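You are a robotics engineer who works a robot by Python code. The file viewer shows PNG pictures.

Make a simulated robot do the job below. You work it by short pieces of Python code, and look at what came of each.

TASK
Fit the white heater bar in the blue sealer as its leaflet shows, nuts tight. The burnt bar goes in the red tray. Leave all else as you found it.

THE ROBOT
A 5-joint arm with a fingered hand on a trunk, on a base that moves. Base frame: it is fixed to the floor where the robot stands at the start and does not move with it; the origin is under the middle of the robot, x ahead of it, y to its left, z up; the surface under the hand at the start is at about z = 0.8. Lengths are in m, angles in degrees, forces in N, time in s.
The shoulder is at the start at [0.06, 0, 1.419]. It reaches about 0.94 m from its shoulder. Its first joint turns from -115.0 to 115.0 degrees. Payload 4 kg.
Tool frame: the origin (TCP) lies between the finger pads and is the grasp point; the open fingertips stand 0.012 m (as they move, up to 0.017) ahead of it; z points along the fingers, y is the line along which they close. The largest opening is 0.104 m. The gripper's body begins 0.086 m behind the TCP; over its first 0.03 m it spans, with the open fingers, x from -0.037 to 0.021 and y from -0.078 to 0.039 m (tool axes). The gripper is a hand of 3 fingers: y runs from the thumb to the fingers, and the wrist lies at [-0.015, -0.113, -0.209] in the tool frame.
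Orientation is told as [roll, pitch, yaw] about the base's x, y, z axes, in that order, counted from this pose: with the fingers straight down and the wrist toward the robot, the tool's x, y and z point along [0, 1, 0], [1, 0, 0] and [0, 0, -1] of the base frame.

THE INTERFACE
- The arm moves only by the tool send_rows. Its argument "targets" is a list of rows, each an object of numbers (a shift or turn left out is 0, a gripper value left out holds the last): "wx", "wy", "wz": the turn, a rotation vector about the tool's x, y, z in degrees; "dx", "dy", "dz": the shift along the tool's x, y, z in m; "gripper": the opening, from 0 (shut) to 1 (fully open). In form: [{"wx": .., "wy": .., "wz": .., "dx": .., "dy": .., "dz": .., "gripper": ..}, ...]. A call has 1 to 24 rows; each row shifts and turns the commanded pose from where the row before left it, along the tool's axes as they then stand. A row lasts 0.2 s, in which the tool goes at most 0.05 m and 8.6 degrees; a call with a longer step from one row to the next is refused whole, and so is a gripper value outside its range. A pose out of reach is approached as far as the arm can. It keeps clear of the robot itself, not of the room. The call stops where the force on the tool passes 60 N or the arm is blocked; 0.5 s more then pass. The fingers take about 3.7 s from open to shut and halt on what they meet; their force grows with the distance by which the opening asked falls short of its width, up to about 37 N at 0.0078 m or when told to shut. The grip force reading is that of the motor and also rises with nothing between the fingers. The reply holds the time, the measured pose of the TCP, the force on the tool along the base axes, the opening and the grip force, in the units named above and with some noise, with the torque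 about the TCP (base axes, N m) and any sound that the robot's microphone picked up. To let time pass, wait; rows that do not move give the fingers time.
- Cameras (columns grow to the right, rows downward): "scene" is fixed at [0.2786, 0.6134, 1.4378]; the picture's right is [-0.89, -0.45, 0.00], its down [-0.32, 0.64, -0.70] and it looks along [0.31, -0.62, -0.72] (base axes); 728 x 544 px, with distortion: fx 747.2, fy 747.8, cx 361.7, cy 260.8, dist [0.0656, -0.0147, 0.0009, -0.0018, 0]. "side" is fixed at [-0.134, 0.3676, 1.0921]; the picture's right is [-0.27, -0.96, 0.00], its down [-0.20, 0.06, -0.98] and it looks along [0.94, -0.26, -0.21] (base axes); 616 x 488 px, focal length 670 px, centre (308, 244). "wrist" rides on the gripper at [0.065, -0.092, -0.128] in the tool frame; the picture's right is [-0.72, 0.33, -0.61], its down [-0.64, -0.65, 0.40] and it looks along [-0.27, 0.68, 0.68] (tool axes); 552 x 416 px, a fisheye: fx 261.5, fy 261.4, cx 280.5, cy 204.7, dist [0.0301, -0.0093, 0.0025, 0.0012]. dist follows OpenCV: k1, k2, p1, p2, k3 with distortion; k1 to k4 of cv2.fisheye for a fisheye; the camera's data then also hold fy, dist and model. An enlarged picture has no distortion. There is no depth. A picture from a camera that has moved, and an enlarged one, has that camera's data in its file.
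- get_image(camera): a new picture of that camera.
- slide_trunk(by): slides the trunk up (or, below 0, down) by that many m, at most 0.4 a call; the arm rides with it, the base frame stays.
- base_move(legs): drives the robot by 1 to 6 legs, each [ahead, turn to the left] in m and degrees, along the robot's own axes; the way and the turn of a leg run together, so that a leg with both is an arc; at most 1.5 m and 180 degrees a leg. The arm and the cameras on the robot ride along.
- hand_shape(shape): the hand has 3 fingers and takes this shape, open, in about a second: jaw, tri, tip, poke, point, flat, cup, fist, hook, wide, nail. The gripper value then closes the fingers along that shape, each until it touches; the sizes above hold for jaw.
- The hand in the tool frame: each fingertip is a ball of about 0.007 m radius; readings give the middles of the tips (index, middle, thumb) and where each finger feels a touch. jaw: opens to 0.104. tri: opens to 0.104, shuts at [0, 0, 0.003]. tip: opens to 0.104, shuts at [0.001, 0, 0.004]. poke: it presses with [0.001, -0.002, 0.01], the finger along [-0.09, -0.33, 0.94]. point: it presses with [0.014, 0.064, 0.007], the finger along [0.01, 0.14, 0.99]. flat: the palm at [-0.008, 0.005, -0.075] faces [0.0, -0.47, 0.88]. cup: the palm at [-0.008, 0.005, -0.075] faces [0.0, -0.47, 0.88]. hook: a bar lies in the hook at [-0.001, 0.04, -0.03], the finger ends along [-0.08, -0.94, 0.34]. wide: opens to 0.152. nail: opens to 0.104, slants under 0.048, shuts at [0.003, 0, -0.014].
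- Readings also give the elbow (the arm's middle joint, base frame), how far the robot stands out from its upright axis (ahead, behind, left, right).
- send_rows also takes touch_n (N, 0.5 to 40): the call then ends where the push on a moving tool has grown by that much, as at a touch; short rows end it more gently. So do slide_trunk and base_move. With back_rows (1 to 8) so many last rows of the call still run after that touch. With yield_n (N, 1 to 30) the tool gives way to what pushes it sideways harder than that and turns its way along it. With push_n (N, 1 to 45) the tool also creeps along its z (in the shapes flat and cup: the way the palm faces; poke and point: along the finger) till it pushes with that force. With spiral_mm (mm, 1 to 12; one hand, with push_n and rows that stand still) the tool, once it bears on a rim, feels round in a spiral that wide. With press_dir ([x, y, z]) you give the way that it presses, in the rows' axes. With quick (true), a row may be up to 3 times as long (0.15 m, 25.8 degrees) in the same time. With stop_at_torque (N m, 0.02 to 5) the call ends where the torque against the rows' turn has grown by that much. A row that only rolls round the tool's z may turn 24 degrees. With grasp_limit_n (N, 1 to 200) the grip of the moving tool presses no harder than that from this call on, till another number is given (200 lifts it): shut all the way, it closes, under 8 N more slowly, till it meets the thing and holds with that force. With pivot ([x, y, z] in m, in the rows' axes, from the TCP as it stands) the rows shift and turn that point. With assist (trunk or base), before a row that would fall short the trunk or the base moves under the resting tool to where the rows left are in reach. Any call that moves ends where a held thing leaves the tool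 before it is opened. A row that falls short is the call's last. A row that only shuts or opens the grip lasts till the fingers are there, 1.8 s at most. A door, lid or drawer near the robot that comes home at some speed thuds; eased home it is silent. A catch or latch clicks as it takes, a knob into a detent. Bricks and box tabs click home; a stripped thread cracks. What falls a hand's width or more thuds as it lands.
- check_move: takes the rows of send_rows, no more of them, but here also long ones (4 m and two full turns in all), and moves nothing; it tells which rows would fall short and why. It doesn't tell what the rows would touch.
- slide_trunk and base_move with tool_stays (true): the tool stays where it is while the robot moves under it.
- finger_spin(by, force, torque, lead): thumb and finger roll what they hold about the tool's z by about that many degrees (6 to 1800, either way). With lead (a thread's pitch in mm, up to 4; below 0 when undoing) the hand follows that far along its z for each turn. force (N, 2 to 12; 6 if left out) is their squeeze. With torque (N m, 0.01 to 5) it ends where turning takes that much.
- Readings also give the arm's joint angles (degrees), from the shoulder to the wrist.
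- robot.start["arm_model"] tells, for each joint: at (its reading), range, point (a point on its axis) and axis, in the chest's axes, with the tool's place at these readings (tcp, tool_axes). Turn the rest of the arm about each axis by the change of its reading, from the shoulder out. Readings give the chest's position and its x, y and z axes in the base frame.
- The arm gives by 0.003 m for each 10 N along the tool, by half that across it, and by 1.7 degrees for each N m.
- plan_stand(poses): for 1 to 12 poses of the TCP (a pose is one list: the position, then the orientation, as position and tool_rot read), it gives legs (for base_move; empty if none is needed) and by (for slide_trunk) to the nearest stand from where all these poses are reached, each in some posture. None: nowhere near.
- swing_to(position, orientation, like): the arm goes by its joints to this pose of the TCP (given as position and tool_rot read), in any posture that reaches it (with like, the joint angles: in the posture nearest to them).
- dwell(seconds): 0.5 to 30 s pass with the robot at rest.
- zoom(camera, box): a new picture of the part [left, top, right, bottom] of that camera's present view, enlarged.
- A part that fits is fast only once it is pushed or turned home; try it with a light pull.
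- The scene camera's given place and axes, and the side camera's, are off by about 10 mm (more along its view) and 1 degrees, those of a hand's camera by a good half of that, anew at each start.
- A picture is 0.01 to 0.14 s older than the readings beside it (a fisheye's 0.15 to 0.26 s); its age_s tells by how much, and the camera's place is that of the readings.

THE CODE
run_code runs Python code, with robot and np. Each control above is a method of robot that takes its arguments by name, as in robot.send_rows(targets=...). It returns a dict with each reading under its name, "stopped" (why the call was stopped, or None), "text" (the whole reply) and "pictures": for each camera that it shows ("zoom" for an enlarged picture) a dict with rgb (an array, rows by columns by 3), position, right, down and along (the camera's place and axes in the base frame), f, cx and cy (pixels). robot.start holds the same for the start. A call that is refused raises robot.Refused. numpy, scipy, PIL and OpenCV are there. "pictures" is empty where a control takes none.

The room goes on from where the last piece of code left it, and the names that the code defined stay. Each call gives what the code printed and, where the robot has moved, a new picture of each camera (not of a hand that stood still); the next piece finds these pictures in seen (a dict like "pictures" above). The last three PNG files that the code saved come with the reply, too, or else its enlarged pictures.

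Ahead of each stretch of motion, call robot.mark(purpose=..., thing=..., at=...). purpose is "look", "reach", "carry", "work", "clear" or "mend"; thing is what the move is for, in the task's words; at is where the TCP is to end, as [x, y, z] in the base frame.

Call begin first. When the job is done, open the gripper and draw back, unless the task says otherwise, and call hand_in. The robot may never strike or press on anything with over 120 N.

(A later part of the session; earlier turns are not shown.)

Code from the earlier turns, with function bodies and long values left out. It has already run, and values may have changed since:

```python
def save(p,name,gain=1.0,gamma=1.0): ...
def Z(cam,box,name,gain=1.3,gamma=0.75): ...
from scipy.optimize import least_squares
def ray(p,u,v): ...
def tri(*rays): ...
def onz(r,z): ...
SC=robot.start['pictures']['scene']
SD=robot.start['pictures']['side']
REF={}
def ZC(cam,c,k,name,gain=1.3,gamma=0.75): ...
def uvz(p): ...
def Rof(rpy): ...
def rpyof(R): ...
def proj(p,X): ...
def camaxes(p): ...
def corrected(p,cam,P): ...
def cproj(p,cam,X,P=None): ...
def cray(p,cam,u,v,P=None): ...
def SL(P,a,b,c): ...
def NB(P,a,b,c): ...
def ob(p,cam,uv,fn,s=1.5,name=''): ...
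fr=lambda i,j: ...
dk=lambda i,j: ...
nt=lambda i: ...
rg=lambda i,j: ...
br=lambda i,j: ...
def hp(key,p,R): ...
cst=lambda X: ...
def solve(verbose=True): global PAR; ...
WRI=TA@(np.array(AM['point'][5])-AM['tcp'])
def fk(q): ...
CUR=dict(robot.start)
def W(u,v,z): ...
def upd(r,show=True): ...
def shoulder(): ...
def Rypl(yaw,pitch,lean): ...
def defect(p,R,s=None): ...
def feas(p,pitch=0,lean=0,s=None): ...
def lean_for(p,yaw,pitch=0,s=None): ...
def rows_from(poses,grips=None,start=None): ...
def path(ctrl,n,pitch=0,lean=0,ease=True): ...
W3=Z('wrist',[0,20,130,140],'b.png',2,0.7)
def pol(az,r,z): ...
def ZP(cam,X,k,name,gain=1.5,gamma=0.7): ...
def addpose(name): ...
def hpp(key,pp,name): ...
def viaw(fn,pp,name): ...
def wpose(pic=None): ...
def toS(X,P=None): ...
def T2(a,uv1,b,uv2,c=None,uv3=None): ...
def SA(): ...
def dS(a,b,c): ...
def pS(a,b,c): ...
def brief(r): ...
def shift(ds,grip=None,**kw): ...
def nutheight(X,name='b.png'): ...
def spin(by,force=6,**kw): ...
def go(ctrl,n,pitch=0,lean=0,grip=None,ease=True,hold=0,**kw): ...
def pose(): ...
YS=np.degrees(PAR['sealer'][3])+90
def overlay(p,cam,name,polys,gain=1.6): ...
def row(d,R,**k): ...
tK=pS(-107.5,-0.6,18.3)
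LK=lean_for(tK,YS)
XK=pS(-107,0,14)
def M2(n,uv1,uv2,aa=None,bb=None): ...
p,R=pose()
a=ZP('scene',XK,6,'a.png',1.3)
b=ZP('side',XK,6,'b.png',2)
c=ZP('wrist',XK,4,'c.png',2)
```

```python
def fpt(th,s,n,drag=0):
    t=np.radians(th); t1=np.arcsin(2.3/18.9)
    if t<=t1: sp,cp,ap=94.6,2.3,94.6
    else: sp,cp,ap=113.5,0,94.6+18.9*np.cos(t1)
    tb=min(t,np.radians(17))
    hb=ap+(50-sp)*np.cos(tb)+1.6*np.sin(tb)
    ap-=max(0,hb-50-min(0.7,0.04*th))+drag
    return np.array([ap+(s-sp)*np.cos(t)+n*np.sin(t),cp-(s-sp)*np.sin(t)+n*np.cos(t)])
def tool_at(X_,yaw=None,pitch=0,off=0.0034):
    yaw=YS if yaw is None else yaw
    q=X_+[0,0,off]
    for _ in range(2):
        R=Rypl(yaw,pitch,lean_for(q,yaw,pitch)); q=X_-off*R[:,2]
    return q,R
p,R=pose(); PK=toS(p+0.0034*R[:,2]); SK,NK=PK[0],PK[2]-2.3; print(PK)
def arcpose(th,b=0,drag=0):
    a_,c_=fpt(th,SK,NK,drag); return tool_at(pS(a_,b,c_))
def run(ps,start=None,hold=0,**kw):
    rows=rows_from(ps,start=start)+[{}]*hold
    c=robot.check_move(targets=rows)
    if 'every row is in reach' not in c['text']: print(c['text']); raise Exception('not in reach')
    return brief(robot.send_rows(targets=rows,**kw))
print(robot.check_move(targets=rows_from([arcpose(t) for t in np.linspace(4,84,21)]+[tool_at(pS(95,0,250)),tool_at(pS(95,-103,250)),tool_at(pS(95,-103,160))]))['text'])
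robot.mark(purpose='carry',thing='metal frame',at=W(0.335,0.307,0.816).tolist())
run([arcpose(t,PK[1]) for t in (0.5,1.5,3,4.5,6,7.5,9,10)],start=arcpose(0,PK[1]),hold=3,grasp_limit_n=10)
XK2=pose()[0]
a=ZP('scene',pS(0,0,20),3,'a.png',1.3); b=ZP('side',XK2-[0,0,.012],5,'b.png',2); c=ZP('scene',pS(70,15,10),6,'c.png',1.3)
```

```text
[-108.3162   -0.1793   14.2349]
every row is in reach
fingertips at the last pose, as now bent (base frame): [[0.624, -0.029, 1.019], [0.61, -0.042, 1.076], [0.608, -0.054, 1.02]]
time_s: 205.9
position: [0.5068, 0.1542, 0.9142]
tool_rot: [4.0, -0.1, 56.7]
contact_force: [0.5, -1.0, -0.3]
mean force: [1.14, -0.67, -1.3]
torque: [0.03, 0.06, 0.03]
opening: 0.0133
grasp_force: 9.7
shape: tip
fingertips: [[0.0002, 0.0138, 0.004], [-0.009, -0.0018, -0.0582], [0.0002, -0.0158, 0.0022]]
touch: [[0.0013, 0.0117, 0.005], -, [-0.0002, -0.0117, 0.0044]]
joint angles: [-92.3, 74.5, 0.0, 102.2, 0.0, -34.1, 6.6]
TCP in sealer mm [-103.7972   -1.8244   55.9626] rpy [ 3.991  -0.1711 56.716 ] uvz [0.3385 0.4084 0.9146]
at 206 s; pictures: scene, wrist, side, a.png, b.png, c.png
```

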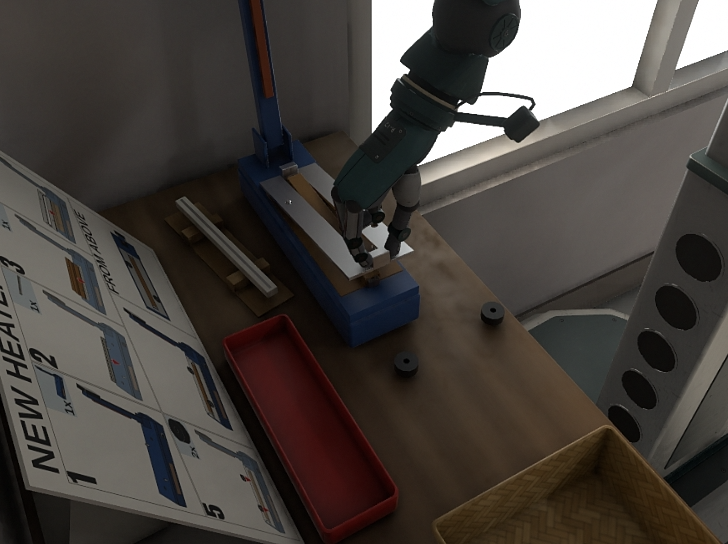

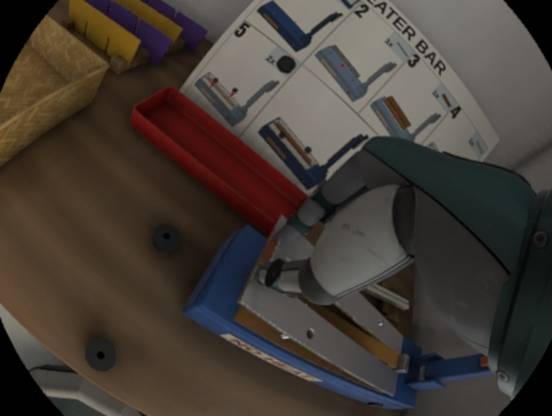

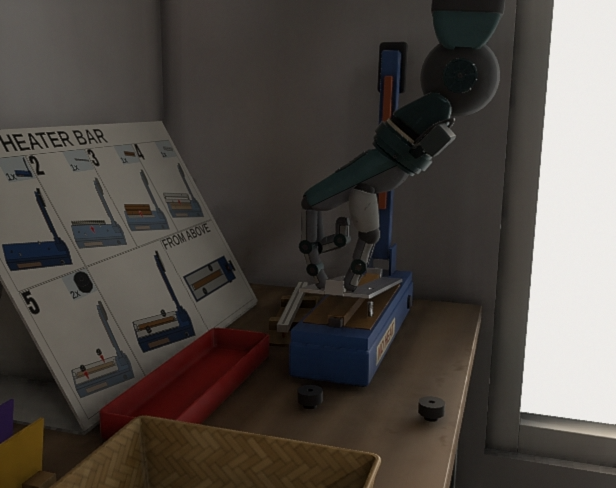

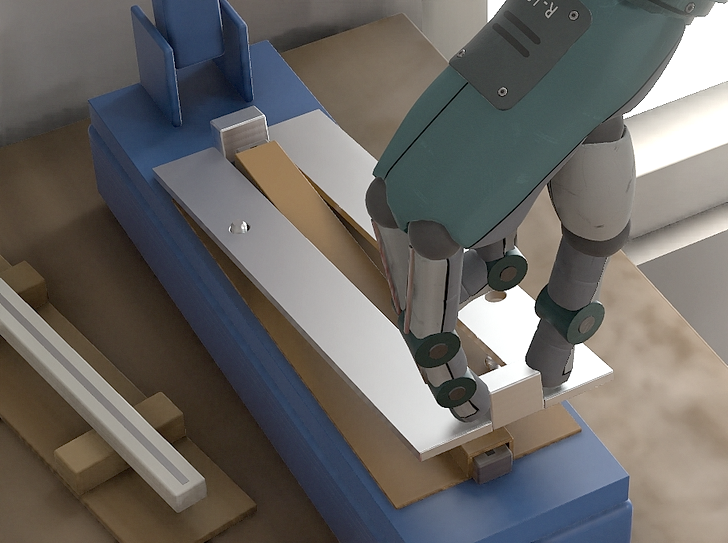

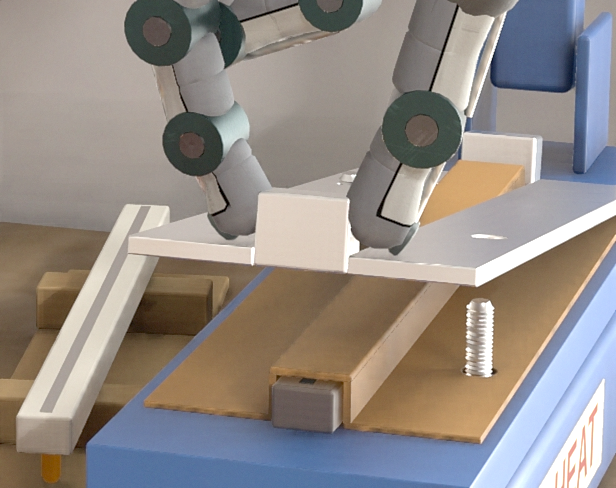

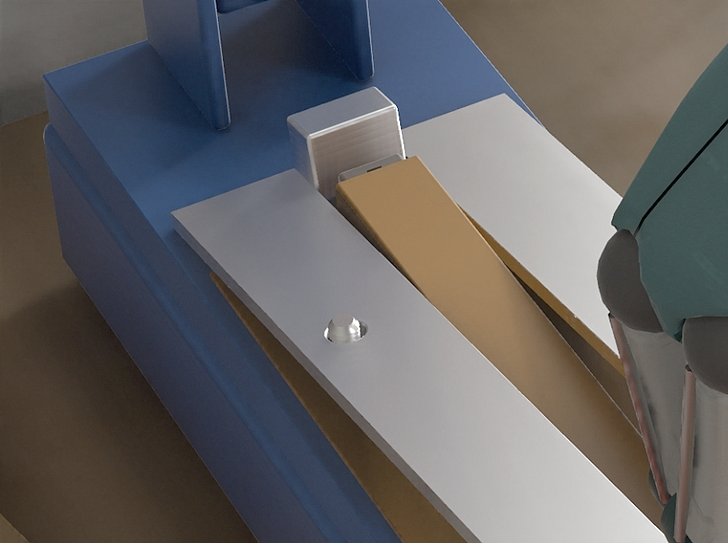

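```python
run([arcpose(t,PK[1]+0.8) for t in (11.5,13,14.5,16,18,21,25,29,32.5,35)],start=arcpose(10,PK[1]),hold=3)
XK2=pose()[0]
a=ZP('scene',XK2-[0,0,.005],6,'a.png',1.3); b=ZP('side',XK2-[0,0,.005],6,'b.png',2); c=ZP('scene',pS(80,0,10),5,'c.png',1.3)
```

```text
time_s: 208.6
position: [0.5412, 0.1325, 1.0003]
tool_rot: [0.9, 0.1, 56.7]
contact_force: [-0.9, 0.0, -0.9]
mean force: [0.07, -0.35, -1.03]
torque: [0.03, 0.01, 0.03]
opening: 0.0133
grasp_force: 10.3
shape: tip
fingertips: [[0.0002, 0.0138, 0.004], [-0.009, -0.0018, -0.0582], [0.0002, -0.0158, 0.0022]]
touch: [[0.0002, 0.0101, 0.0036], -, [-0.0004, -0.0097, 0.003]]
joint angles: [-88.1, 60.0, 0.0, 112.8, 0.0, -29.7, 1.5]
TCP in sealer mm [-63.4545  -1.5161 141.8004] rpy [ 0.9264  0.109  56.6269] uvz [0.3789 0.4088 1.0004]
at 209 s; pictures: scene, wrist, side, a.png, b.png, c.png
```

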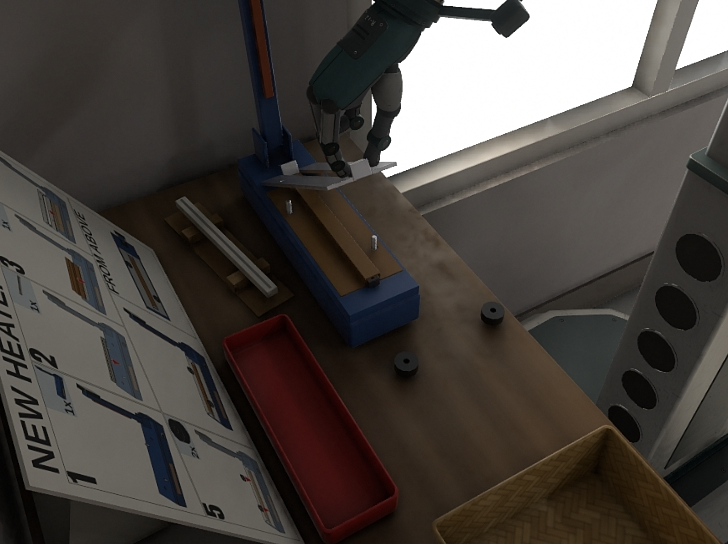

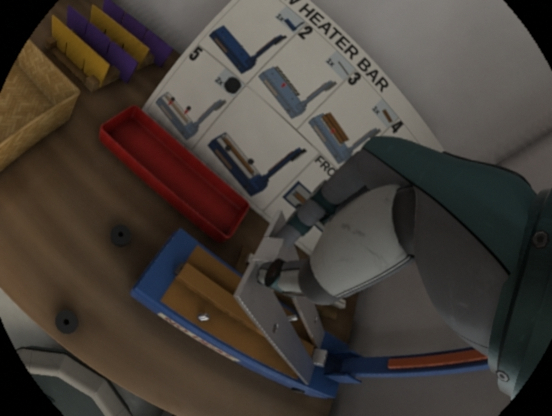

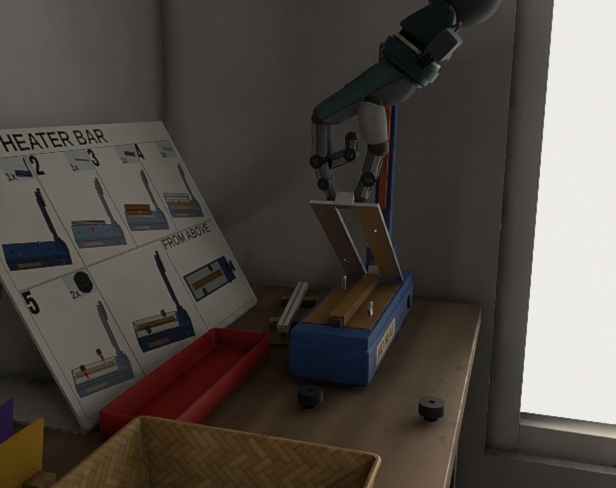

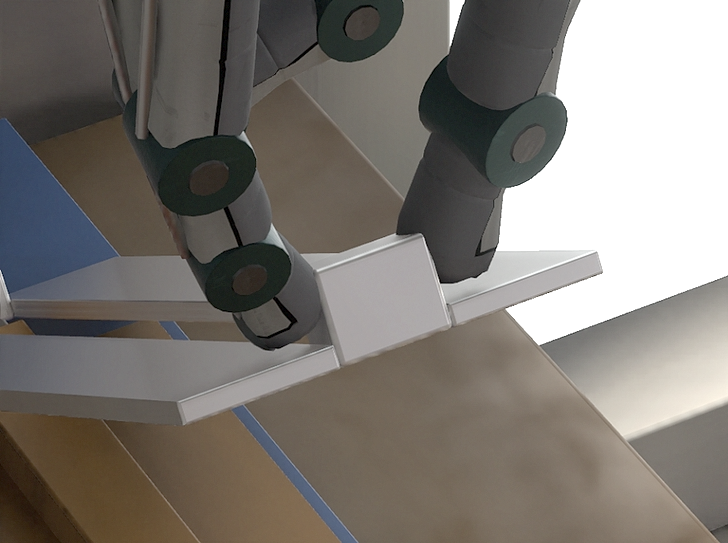

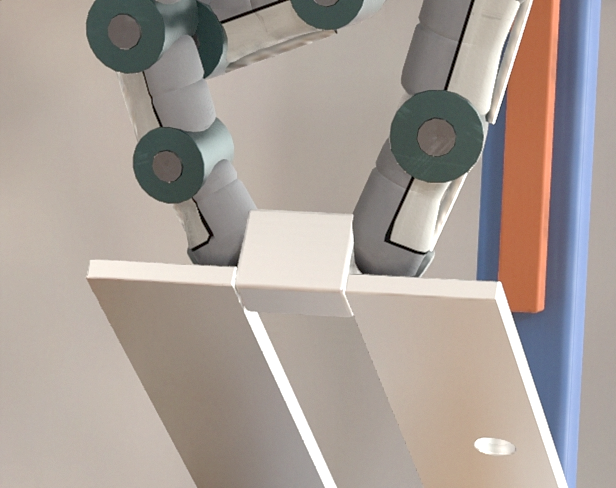

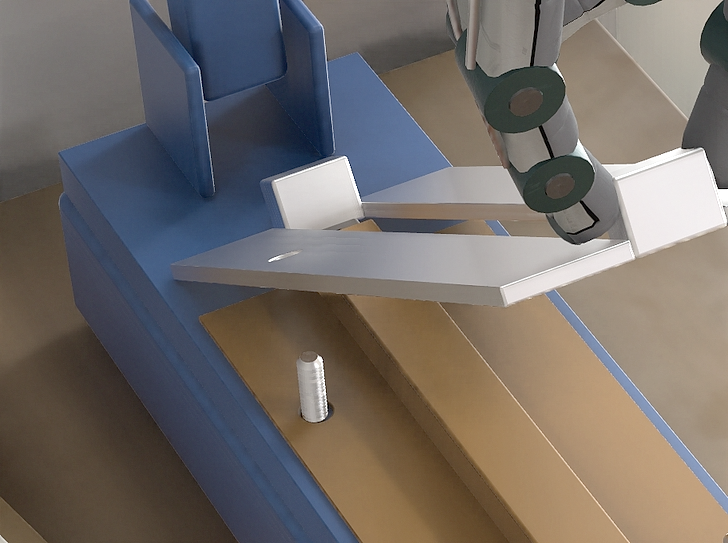

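```python
def pinchcheck(n1,n2,foot,iD,tD):
    R=pose()[1]; Rl=SA()@R
    ctr=(iD+tD)/2+Rl@DOFF
    n0=(n1+n2)/2; e2=(n1-n2)/np.linalg.norm(n1-n2); e1=foot-n1; L=np.linalg.norm(e1); e1-=e2*(e1@e2); e1/=np.linalg.norm(e1); e3=np.cross(e1,e2)
    d=ctr-n0; print('len',L,'tilt',np.degrees(np.arcsin(-e1[2])),'pinch s,b,n',d@e1-113.5,d@e2,d@e3,'ctr',ctr,'e2',e2)
n1=M2('+b',(183,425),(87,277)); n2=M2('-b',(603,272),(496,298)); iD=M2('iD',(248,283),(167,165)); tD=M2('tD',(530,144),(436,137))
foot=toS(onz(cray(c,'scene',174,281),pS(0,0,0)[2])); print('foot',foot)
aa=ZP('scene',XK,6,'x.png'); bb=ZP('side',XK,6,'x.png')
i0=M2('iD0',(270,301),(169,173),aa,bb); t0=M2('tD0',(523,162),(445,159),aa,bb)
it=M2('i0',(297,317),(224,246),aa,bb); tt=M2('t0',(444,240),(395,254),aa,bb)
DOFF=(SA()@Rypl(56.9,-0.15,4.2)).T@((it+tt)/2-(i0+t0)/2); print(DOFF)
pinchcheck(n1,n2,foot,iD,tD)
import os; os.remove('x.png')
```

```text
+b [-75.34  36.72 130.03] [0.1, 0.1]
-b [-75.92 -38.68 130.39] [0.1, 0.1]
iD [-72.33  22.9  150.53] [0.3, 0.3]
tD [-72.62 -26.59 157.96] [0.1, 0.1]
foot [110.9817  36.8576   0.    ]
iD0 [-115.92   23.47   27.45] [0.0, 0.0]
tD0 [-115.48  -26.21   34.93] [0.1, 0.1]
i0 [-109.97   14.98   13.01] [0.1, 0.1]
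t0 [-107.78  -15.68   14.09] [0.1, 0.1]
[-8.1058  0.9406 17.0964]
len 227.2047644260783 tilt 34.90820344990213 pinch s,b,n -108.39032470190953 0.10166942866048166 11.868936356415402 ctr [-64.644   -0.9306 137.0164] e2 [ 0.0076  1.     -0.0048]
at 209 s; pictures: 539_zoom.png, 541_zoom.png
```

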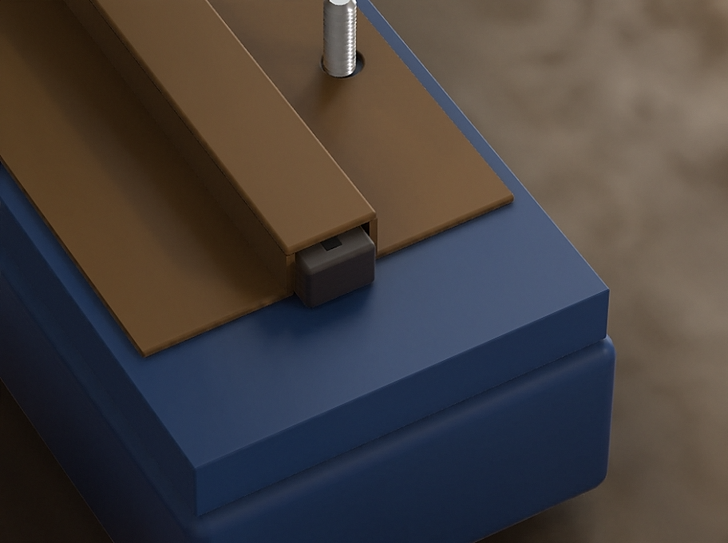

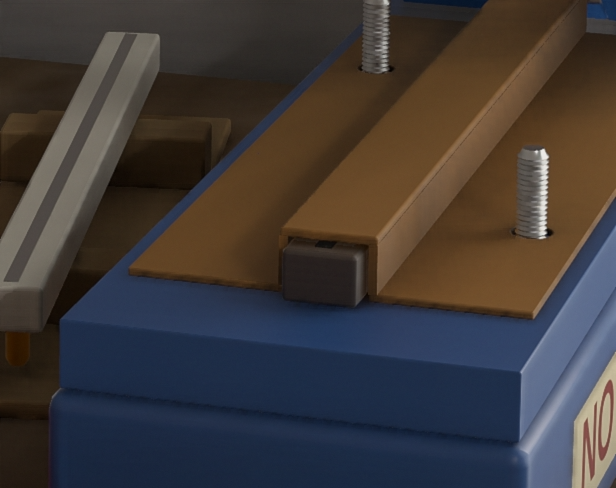

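```python
REF['covN_s']=aa; REF['covN_d']=bb
ps=[arcpose(t,PK[1]) for t in (37,41,46,52,58,64,70,75,79,82)]
a_,c_=fpt(82,SK,NK)
ps+=[tool_at(pS(a_+3,PK[1],c_+4)),tool_at(pS(a_+4,PK[1],c_+11)),tool_at(pS(a_+4,PK[1]-2,c_+18))]
run(ps,start=arcpose(35,PK[1]),hold=3)
XK2=pose()[0]
a=ZP('scene',XK2-[0,0,.005],6,'a.png',1.3); b=ZP('side',XK2-[0,0,.005],6,'b.png',2); c=ZP('scene',pS(100,0,20),5,'c.png',1.3); d=robot.zoom(camera='side',box=[325,215,428,296])['pictures']['zoom']
```

```text
time_s: 212.0
position: [0.6716, 0.0439, 1.1022]
tool_rot: [-11.6, 0.0, 56.8]
contact_force: [0.7, 1.1, -1.9]
mean force: [-0.49, 0.15, -1.49]
torque: [0.05, 0.01, -0.04]
opening: 0.0139
grasp_force: 10.2
shape: tip
fingertips: [[0.0002, 0.0138, 0.004], [-0.009, -0.0018, -0.0582], [0.0002, -0.0158, 0.0022]]
touch: [[-0.0002, 0.0098, 0.004], -, [-0.0001, -0.0098, 0.0032]]
joint angles: [-72.1, 43.9, 0.0, 118.5, 0.0, -20.9, -18.9]
TCP in sealer mm [ 93.4656  -3.6792 244.0136] rpy [-11.5802   0.0358  56.7847] uvz [0.5358 0.4069 1.1026]
at 212 s; pictures: scene, wrist, side, a.png, b.png, c.png
```

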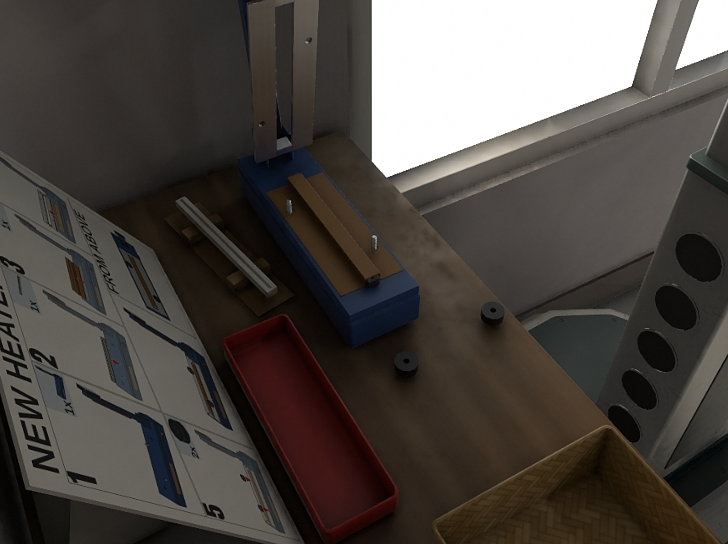

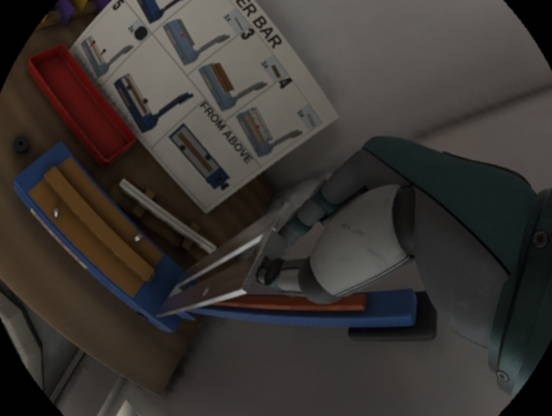

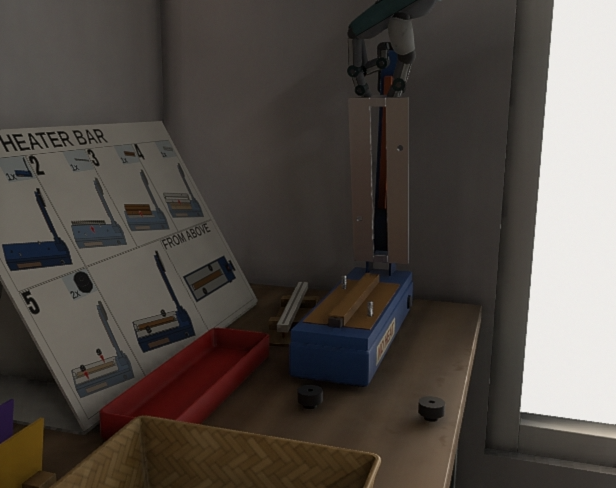

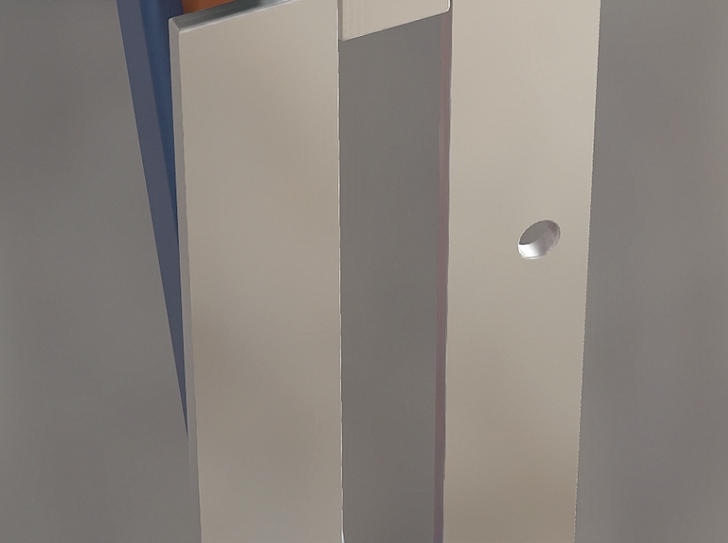

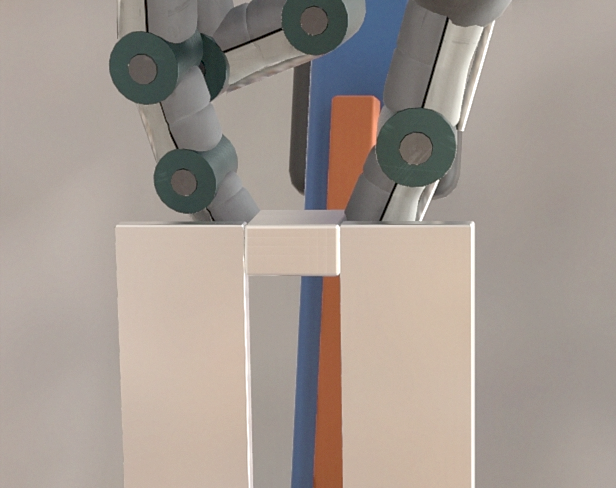

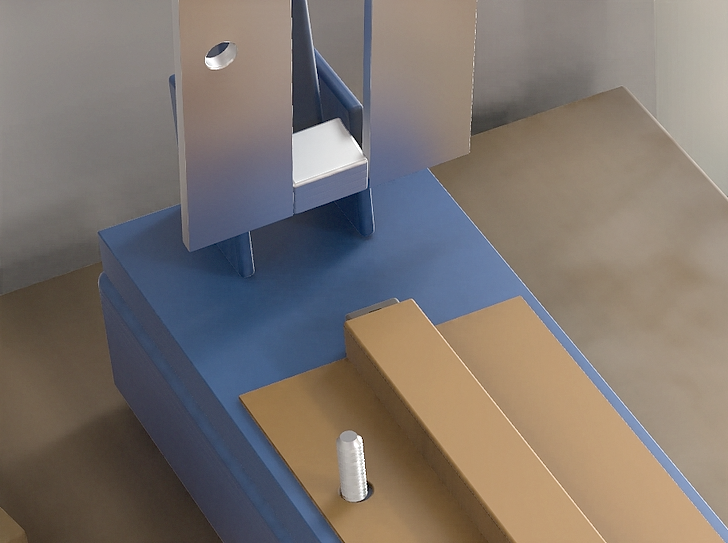

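```python
save(d,'b.png',2,.7)
n1=M2('top +b',(180,31),(116,226))
print(toS(pose()[0]+0.0034*pose()[1][:,2]))
cw=ZP('wrist',pose()[0],5,'c.png',2)
```

```text
top +b [ 79.84  34.51 242.37] [0.2, 0.2]
[ 94.1481  -3.6791 240.6829]
at 212 s; pictures: b.png, c.png
```

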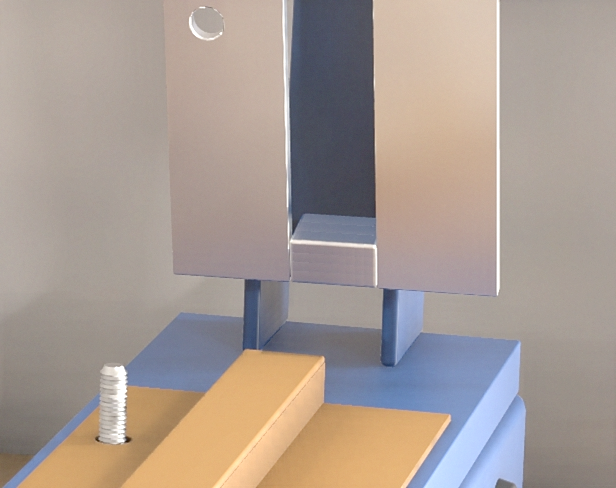

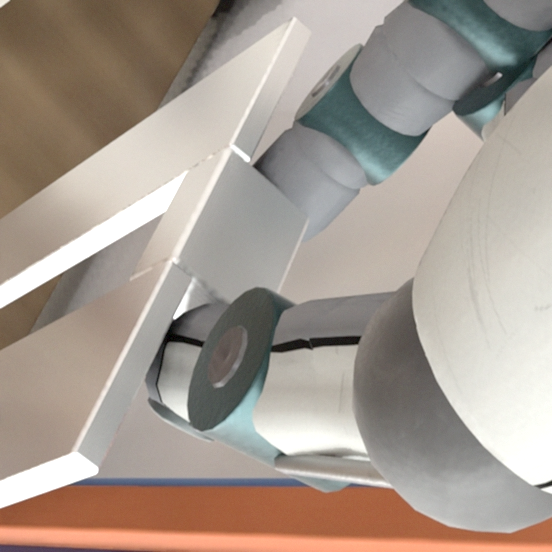

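```python
f1=M2('foot+',(190,251),(173,274),c,d); f2=M2('foot-',(470,152),(497,295),c,d)
e1=(f1-n1)/np.linalg.norm(f1-n1); print(np.linalg.norm(f1-n1),np.degrees(np.arcsin(-e1[2])),e1)
ctr=toS(pose()[0]+0.0034*pose()[1][:,2]); e2=(f1-f2)/np.linalg.norm(f1-f2); e3=np.cross(e1,e2); print((ctr-n1)@e1-113.5,(ctr-n1)@e3,e2)
tD,e=tri(cray(b,'side',415,148),cray(cw,'wrist',227,357)); tD=toS(tD); ctr2=tD+SA()@pose()[1]@(SA()@Rypl(56.9,-0.15,4.2)).T@((it+tt)/2-t0); print(e,ctr2,(ctr2-n1)@e1-113.5,(ctr2-n1)@e3)
for n,uv1,uv2 in [('top-',(471,226),(76,452)),('top+',(116,226),(293,17)),('blk top+',(260,210),(308,220))]:
    X_,e=tri(cray(b,'side',*uv1),cray(cw,'wrist',*uv2)); print(n,toS(X_),e)
print('cover far',M2('-',(522,296),(450,414),c,d),M2('rg-',(411,298),(324,356),c,d),M2('rg+',(345,322),(245,350),c,d))
print('cover near',M2('+',(143,353),(130,270),aa,bb),M2('-',(513,197),(532,312),aa,bb),M2('-bot',(513,203),(532,318),aa,bb),M2('rg+',(286,251),(281,229),aa,bb),M2('rg-',(376,215),(378,238),aa,bb))
```

```text
foot+ [127.43  33.49  20.6 ] [0.3, 0.3]
foot- [127.88 -42.25  21.49] [0.1, 0.1]
226.82253417127365 77.88595600981063 [ 0.2098 -0.0045 -0.9777]
-108.67224928752817 13.320482643918394 [-0.0059  0.9999 -0.0117]
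[0.3, 0.3] [ 93.4018  -2.9424 239.46  ] -107.6364915959501 12.340357719078384
top- [ 79.4239 -40.8419 242.7725] [0.1, 0.1]
top+ [ 79.9671  34.2807 241.881 ] [0.5, 0.5]
blk top+ [ 94.7833   6.1804 245.4006] [0.7, 0.7]
- [ 93.37 -38.04   1.95] [0.1, 0.1]
rg- [94.37 -9.11 12.44] [0.0, 0.0]
rg+ [93.9   8.72 12.51] [0.1, 0.1]
cover far [ 93.3665 -38.0439   1.9488] [94.3744 -9.1074 12.444 ] [93.9032  8.72   12.5109]
+ [-94.85  37.29   1.29] [0.0, 0.0]
- [-95.12 -37.86   1.69] [0.1, 0.1]
-bot [-95.35 -37.83   0.54] [0.2, 0.2]
rg+ [-94.92   8.69  12.18] [0.1, 0.1]
rg- [-95.26  -9.33  12.37] [0.2, 0.2]
cover near [-94.8524  37.286    1.2908] [-95.1207 -37.8606   1.6862] [-95.3486 -37.8298   0.5372] [-94.9204   8.6893  12.175 ] [-95.2618  -9.3298  12.3729]
at 212 s; pictures: none, as the robot has not moved
```

```python
M2('bracket',(372,235),(388,365),c,d)
def bez(P,n,ease=True):
    P=[np.array(x,float) for x in P]; ts=np.linspace(0,1,400); Q=[np.tile(q,(400,1)) for q in P]
    while len(Q)>1: Q=[a*(1-ts[:,None])+b*ts[:,None] for a,b in zip(Q[:-1],Q[1:])]
    C=Q[0]; L=np.r_[0,np.cumsum(np.linalg.norm(np.diff(C,axis=0),axis=1))]+ts*1e-9; out=[]
    for i in range(1,n+1):
        t=i/n; s=(0.25*t+0.75*t*t*(3-2*t)) if ease else t
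        out.append(np.array([np.interp(s*L[-1],L,C[:,k]) for k in range(C.shape[1])]))
    return out
c0=toS(pose()[0]+0.0034*pose()[1][:,2])
pts=bez([c0,c0+[-30,0,2],[75,-70,250],[80,-118,250],[82,-103,225],[82,-103,165]],14)
print(np.array(pts))
run([tool_at(pS(*x)) for x in pts],hold=2)
XF=pS(120,-103,-50)
c=ZP('scene',XF,5,'a.png',1.6); d=ZP('side',XF,6,'b.png',2); cw=ZP('wrist',pose()[0],5,'c.png',2)
```

```text
bracket [134.17 -16.66   1.24] [0.2, 0.2]
[[  89.251    -4.5024  241.1065]
 [  82.7317   -9.565   242.0981]
 [  78.1122  -19.7178  243.3691]
 [  75.7754  -33.0228  244.4615]
 [  75.0891  -48.2733  244.9837]
 [  75.6106  -64.6675  244.3388]
 [  77.0523  -81.2904  241.2795]
 [  79.081   -95.7627  232.9666]
 [  80.7108 -102.801   218.4659]
 [  81.4886 -104.0463  203.2793]
 [  81.8226 -103.7056  189.7184]
 [  81.954  -103.2569  178.4405]
 [  81.9941 -103.0398  170.0095]
 [  82.     -103.      165.    ]]
time_s: 214.2
position: [0.6081, -0.0323, 1.0763]
tool_rot: [-12.9, -0.3, 56.4]
contact_force: [-0.1, -0.2, -0.2]
torque: [-0.01, -0.01, -0.01]
opening: 0.0042
grasp_force: 0.1
shape: tip
fingertips: [[0.0005, 0.0088, 0.0044], [-0.0086, -0.0044, -0.049], [0.0001, -0.0077, 0.0023]]
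joint angles: [-70.4, 43.9, 0.0, 135.3, 0.0, -38.3, -20.5]
heard: thud
stopped in row 10: the held thing left the tool; the commanded pose is now the measured one
TCP in sealer mm [  82.3483 -101.8349  218.3156] rpy [-12.8306  -0.3031  56.3675] uvz [0.5248 0.3087 1.0769]
at 215 s; pictures: scene, wrist, side, a.png, b.png, c.png
```

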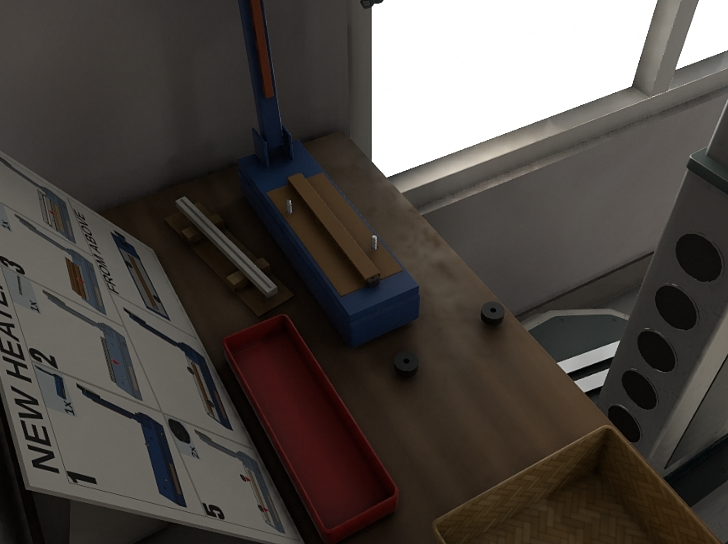

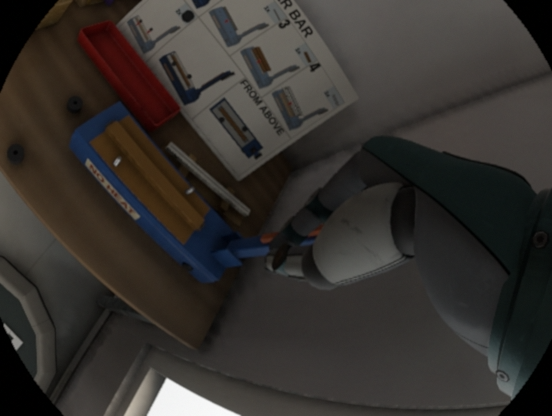

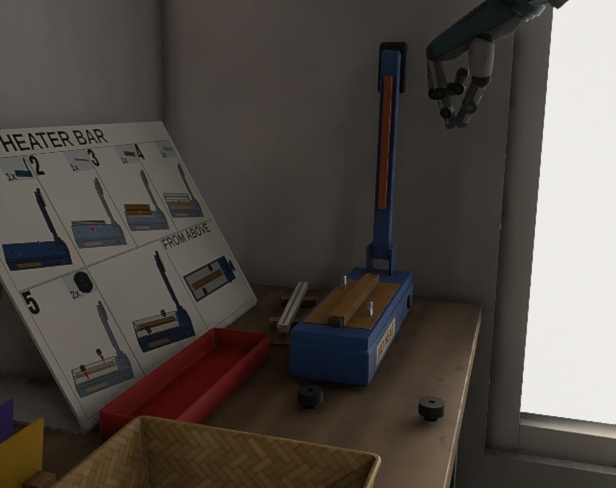

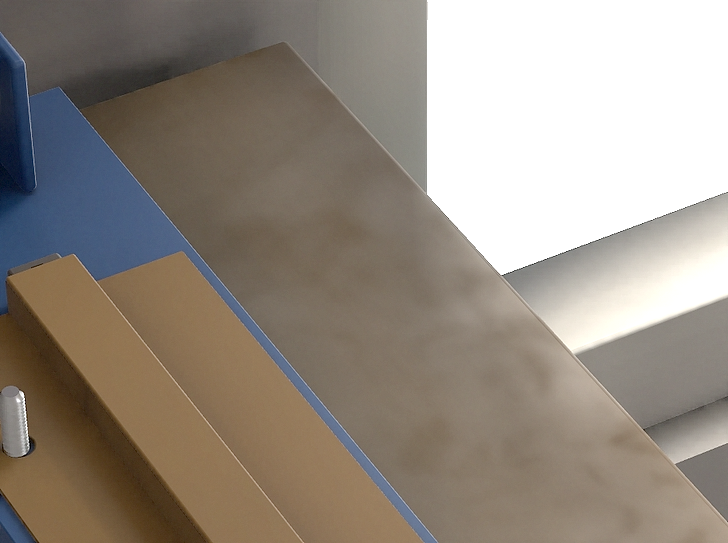

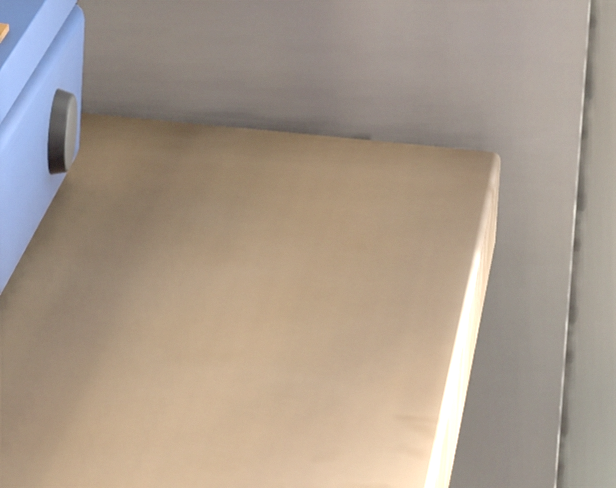

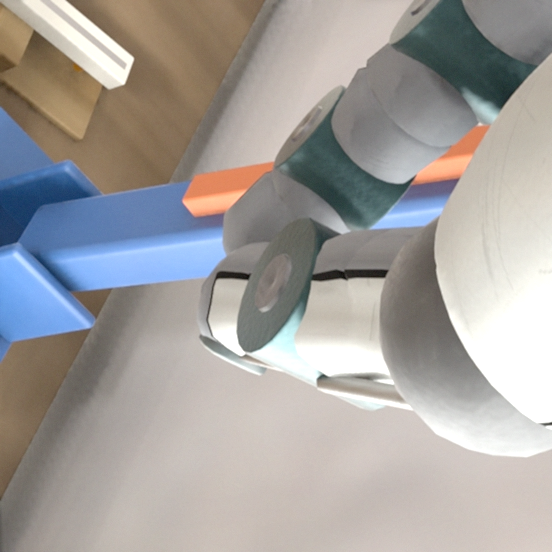

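```python
a=Z('scene',[510,280,690,450],'a.png',1.3,.7)
w1=Z('wrist',[0,280,110,400],'b.png',1.6,.7)
w2=Z('wrist',[0,240,160,416],'c.png',1.6,.7)
print({k:v for k,v in w1.items() if k!='rgb'}); print({k:v for k,v in w2.items() if k!='rgb'})
```

```text
{'position': array([ 0.4801, -0.0592,  1.1867]), 'right': array([ 0.6494, -0.0453,  0.7591]), 'down': array([ 0.2336, -0.9381, -0.2557]), 'along': array([ 0.7236,  0.3434, -0.5987]), 'f': 306.4, 'cx': 656.9, 'cy': -105.2, 'age_s': 0.156}
{'position': array([ 0.4801, -0.0592,  1.1867]), 'right': array([ 0.6494, -0.0453,  0.7591]), 'down': array([ 0.2336, -0.9381, -0.2557]), 'along': array([ 0.7236,  0.3434, -0.5987]), 'f': 276.1, 'cx': 592.0, 'cy': -40.3, 'age_s': 0.156}
at 215 s; pictures: a.png, b.png, c.png
```

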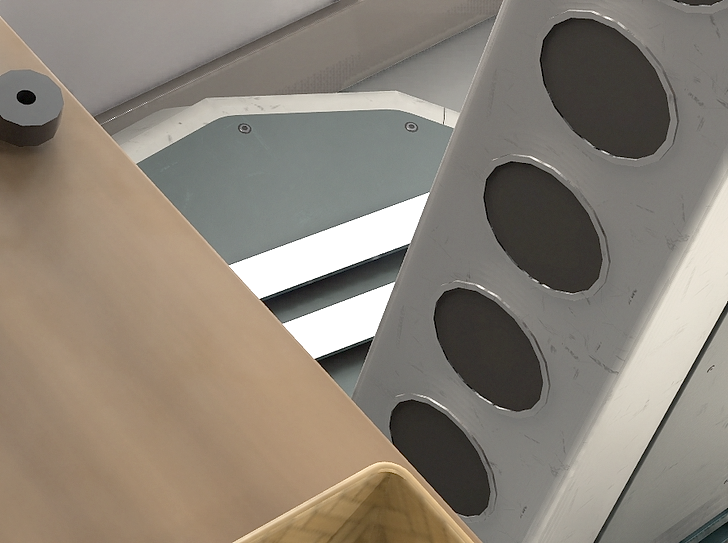

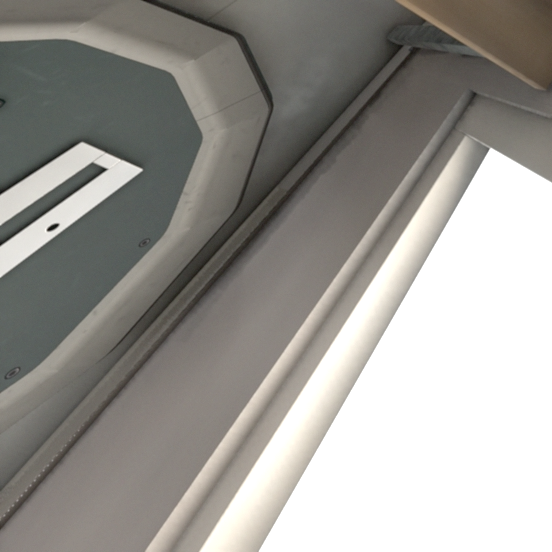

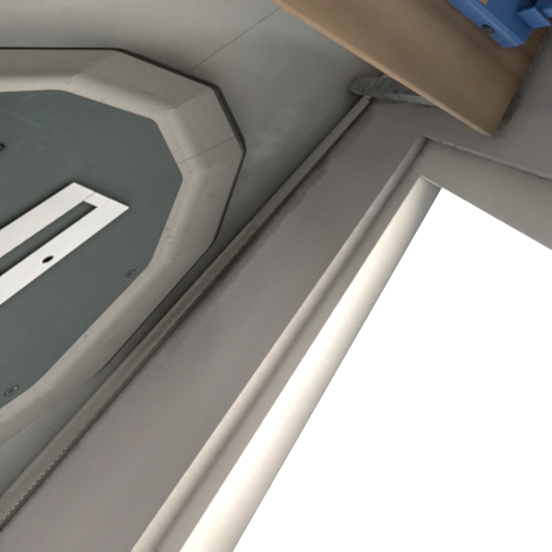

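```python
def toB(X): return np.array(CUR['chest axes'])@(np.array(X)-np.r_[CUR['chest position'][:2],0])
def pB(x,y,z): return np.array(CUR['chest axes']).T@np.array([x,y,z])+np.r_[CUR['chest position'][:2],0]
for s_,w_ in [((245,128),(145,243)),((412,127),(12,373))]:
    X_,e=tri(cray(a,'scene',*s_),cray(w1,'wrist',*w_)); print(toB(X_),e)
for z in (0.22,0.24,0.26,0.28):
    q=[toB(onz(cray(w1,'wrist',*uv),z)) for uv in [(82,141),(143,168),(53,227),(0,278),(0,196)]]
    print(z,np.array(q)[:,:2].ravel(),np.linalg.norm(q[0]-q[1]))
    print('   ',np.array([toB(onz(cray(a,'scene',*uv),z))[:2] for uv in [(229,264),(429,192),(315,359),(378,335)]]).ravel())
w3=Z('wrist',[0,318,30,358],'b.png',1.2,.8)
w4=Z('wrist',[0,300,12,416],'c.png',1.2,.8)
print({k:v for k,v in w3.items() if k!='rgb'}); print({k:v for k,v in w4.items() if k!='rgb'})
```

```text
[0.1668 0.0522 0.3684] [40.2, 40.2]
[ 0.1628 -0.0853  0.2823] [52.8, 52.8]
0.22 [ 0.0583  0.1202  0.1365  0.1078  0.1162  0.042   0.1199 -0.0022  0.0496  0.0606] 0.07909744215629205
    [ 0.1405 -0.0013  0.114  -0.1477  0.0596  0.0036  0.0517 -0.0409]
0.24 [0.0594 0.1242 0.1358 0.112  0.116  0.0476 0.1197 0.0043 0.0508 0.0658] 0.07745660716140376
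    [ 0.1313  0.0118  0.1053 -0.1323  0.0517  0.0166  0.044  -0.0272]
0.26 [0.0604 0.1281 0.1352 0.1162 0.1158 0.0532 0.1194 0.0107 0.0519 0.071 ] 0.07581577216651547
    [ 0.1222  0.0249  0.0966 -0.1168  0.0439  0.0296  0.0363 -0.0134]
0.28 [0.0614 0.1321 0.1346 0.1204 0.1156 0.0588 0.1191 0.0172 0.0531 0.0762] 0.07417493717162717
    [ 0.113   0.038   0.0878 -0.1013  0.0361  0.0426  0.0286  0.0003]
{'position': array([ 0.4801, -0.0592,  1.1867]), 'right': array([ 0.6494, -0.0453,  0.7591]), 'down': array([ 0.2336, -0.9381, -0.2557]), 'along': array([ 0.7236,  0.3434, -0.5987]), 'f': 376.6, 'cx': 807.4, 'cy': -255.7, 'age_s': 0.156}
{'position': array([ 0.4801, -0.0592,  1.1867]), 'right': array([ 0.6494, -0.0453,  0.7591]), 'down': array([ 0.2336, -0.9381, -0.2557]), 'along': array([ 0.7236,  0.3434, -0.5987]), 'f': 356.8, 'cx': 765.0, 'cy': -213.3, 'age_s': 0.156}
at 215 s; pictures: b.png, c.png
```

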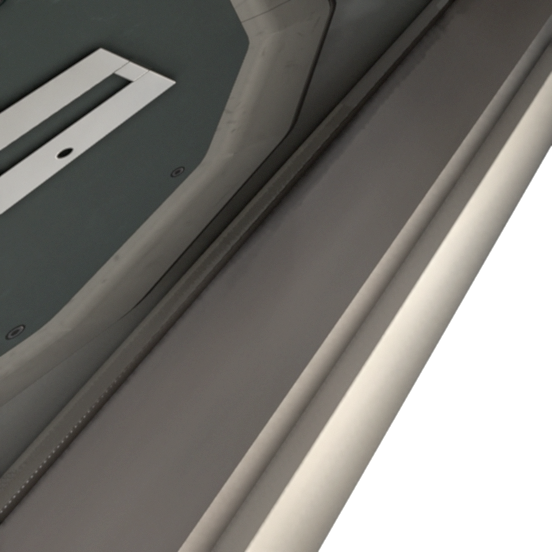

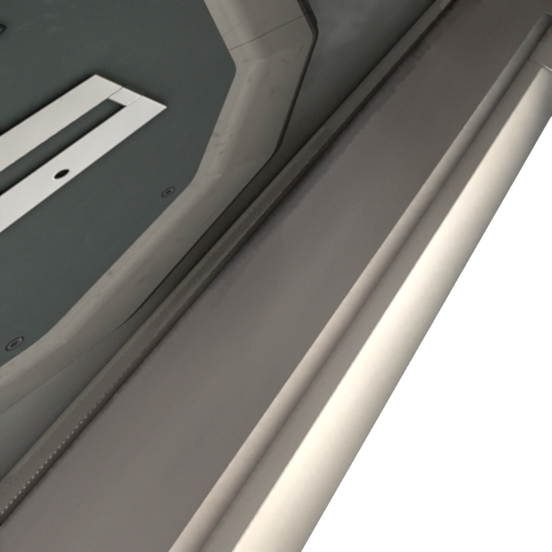

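```python
HD=np.degrees(np.arctan2(CUR['chest axes'][0][1],CUR['chest axes'][0][0]))
def fkw(q,h=None):
    p,R=fk(q); CA=np.array(CUR['chest axes']); c=np.array(CUR['chest position'],float)
    if h is not None: c[2]=h
    return c+CA.T@p,CA.T@R
def probe(p,R):
    t=robot.check_move(targets=rows_from([(p,R)]))['text'].split('\n')[0]
    return t[t.find('degrees;')+8:][:230] if 'degrees;' in t else t
def ori(az,tot,roll):
    return fkw([-az,90,0,60,0,tot-150,roll])[1]
for z in (0.26,0.28,0.30,0.33,0.38):
    p=pB(0.08,0.01,z)
    def f(x): 
        R=ori(x[0],x[1],165); return [defect(p,R),100*R[2,1]]
    s=least_squares(f,[0,217]); R=ori(*s.x,165)
    def f2(x):
        R=ori(x[0],x[1],165); w=toB(p+R@WRI)-[0.06,0,0]; a_=np.radians(x[0]); return [1000*(-w[0]*np.sin(a_)+w[1]*np.cos(a_)),100*R[2,1]]
    s=least_squares(f2,[-9,217]); R=ori(*s.x,165)
    print(z,s.x,s.cost,rpyof(R)-[0,0,HD],probe(p,R))
for z in (0.26,0.28,0.30,0.33,0.38):
  for tot in (180,210):
    R=ori(72,tot,0); w=pB(0.06+0.123*np.cos(np.radians(72)),0.123*np.sin(np.radians(72)),z)+0.015*R[:,0]
    print(z,tot,probe(w,R))
```

```text
0.26 [ 40.4426 217.9238] 9.974201935390251e-23 [  -9.1446    0.0022 -127.6365]  no clear posture reaches the last pose from here; with assist the robot looks for a place from which the rows are in reach)
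0.28 [ 40.4425 217.9238] 1.9609717013548264e-23 [  -9.1446    0.0022 -127.6367]  the last pose is in reach with the trunk moved by -0.5 m; with assist the robot looks for a place from which the rows are in reach)
0.3 [ 40.4423 217.9238] 1.0700664903903208e-22 [  -9.1446    0.0022 -127.6369]  the last pose is in reach with the trunk moved by -0.45 m; with assist the robot looks for a place from which the rows are in reach)
0.33 [ 40.442  217.9238] 2.250452568727207e-22 [  -9.1446    0.0022 -127.6372]  the last pose is in reach with the trunk moved by -0.45 m; with assist the robot looks for a place from which the rows are in reach)
0.38 [ 40.4416 217.9238] 7.811475889050658e-23 [  -9.1446    0.0022 -127.6376]  the last pose is in reach with the trunk moved by -0.4 m; with assist the robot looks for a place from which the rows are in reach)
0.26 180  no clear posture reaches the last pose from here; with assist the robot looks for a place from which the rows are in reach)
0.26 210  no clear posture reaches the last pose from here; with assist the robot looks for a place from which the rows are in reach)
0.28 180  the last pose is in reach with the trunk moved by -0.5 m; with assist the robot looks for a place from which the rows are in reach)
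0.28 210  no clear posture reaches the last pose from here; with assist the robot looks for a place from which the rows are in reach)
0.3 180  the last pose is in reach with the trunk moved by -0.5 m; with assist the robot looks for a place from which the rows are in reach)
0.3 210  the last pose is in reach with the trunk moved by -0.5 m; with assist the robot looks for a place from which the rows are in reach)
0.33 180  the last pose is in reach with the trunk moved by -0.45 m; with assist the robot looks for a place from which the rows are in reach)
0.33 210  the last pose is in reach with the trunk moved by -0.45 m; with assist the robot looks for a place from which the rows are in reach)
0.38 180  the last pose is in reach with the trunk moved by -0.4 m; with assist the robot looks for a place from which the rows are in reach)
0.38 210  the last pose is in reach with the trunk moved by -0.4 m; with assist the robot looks for a place from which the rows are in reach)
at 215 s; pictures: scene, wrist, side
```

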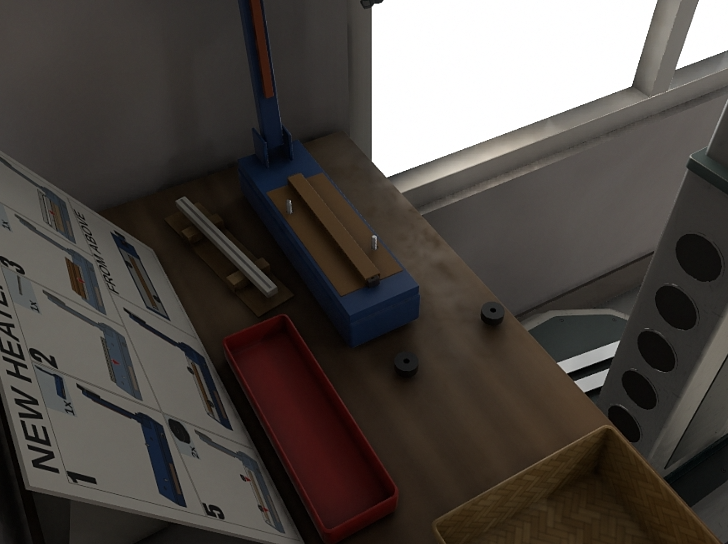

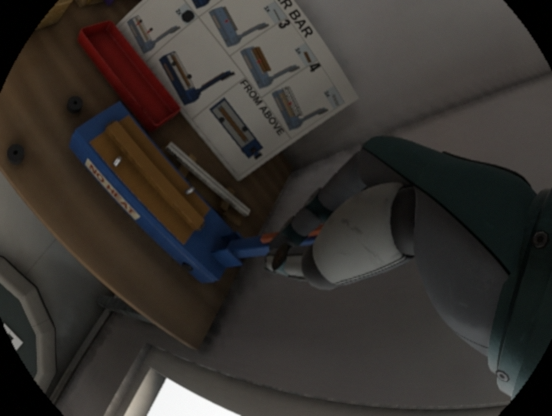

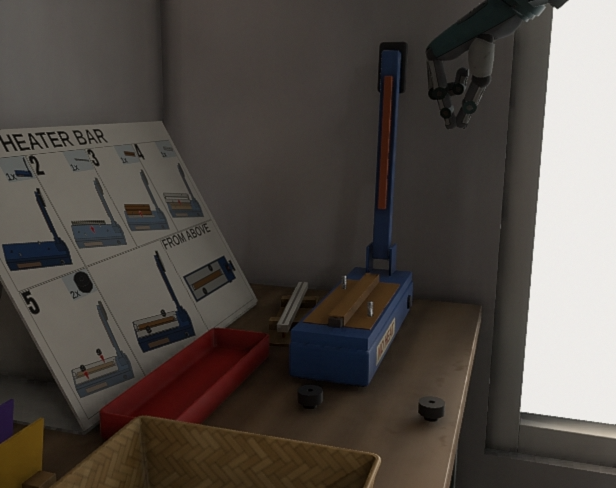

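```python
import time
def okp(p,R):
    t=robot.check_move(targets=rows_from([(p,R)]))['text']
    return ('no clear posture' not in t)
def at_polar(az,r_,z,tot,roll=0):
    R=ori(az,tot,roll); n=np.array(CUR['chest axes']).T@np.array([-np.sin(np.radians(az)),np.cos(np.radians(az)),0])
    p=pB(0.06+r_*np.cos(np.radians(az)),r_*np.sin(np.radians(az)),z)-n*(n@(R@WRI)); return p,R
def minz(az,r_,tot,roll=0,lo=0.10,hi=0.356):
    if not okp(*at_polar(az,r_,hi,tot,roll)): return None
    for _ in range(8):
        m=(lo+hi)/2
        if okp(*at_polar(az,r_,m,tot,roll)): hi=m
        else: lo=m
    return round(hi,4)
t0=time.time()
for az,r_,tot,roll in [(72,.11,143,0),(72,.11,160,0),(72,.11,180,0),(72,.11,200,0),(72,.11,180,90),(72,.11,180,-90),(0,.02,217,170),(80,.2,180,0),(80,.24,180,0),(80,.28,180,0),(80,.32,180,0),(80,.36,180,0),(0,.16,180,0),(0,.2,180,0),(0,.24,180,0)]:
    print(az,r_,tot,roll,minz(az,r_,tot,roll),round(time.time()-t0))
```

```text
72 0.11 143 0 None 1
72 0.11 160 0 None 2
72 0.11 180 0 0.274 7
72 0.11 200 0 0.275 12
72 0.11 180 90 0.305 16
72 0.11 180 -90 0.274 21
0 0.02 217 170 0.272 25
80 0.2 180 0 0.274 30
80 0.24 180 0 0.274 35
80 0.28 180 0 0.268 40
80 0.32 180 0 0.101 45
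80 0.36 180 0 0.101 51
0 0.16 180 0 0.274 55
0 0.2 180 0 0.274 60
0 0.24 180 0 0.263 64
at 215 s; pictures: scene, wrist, side
```

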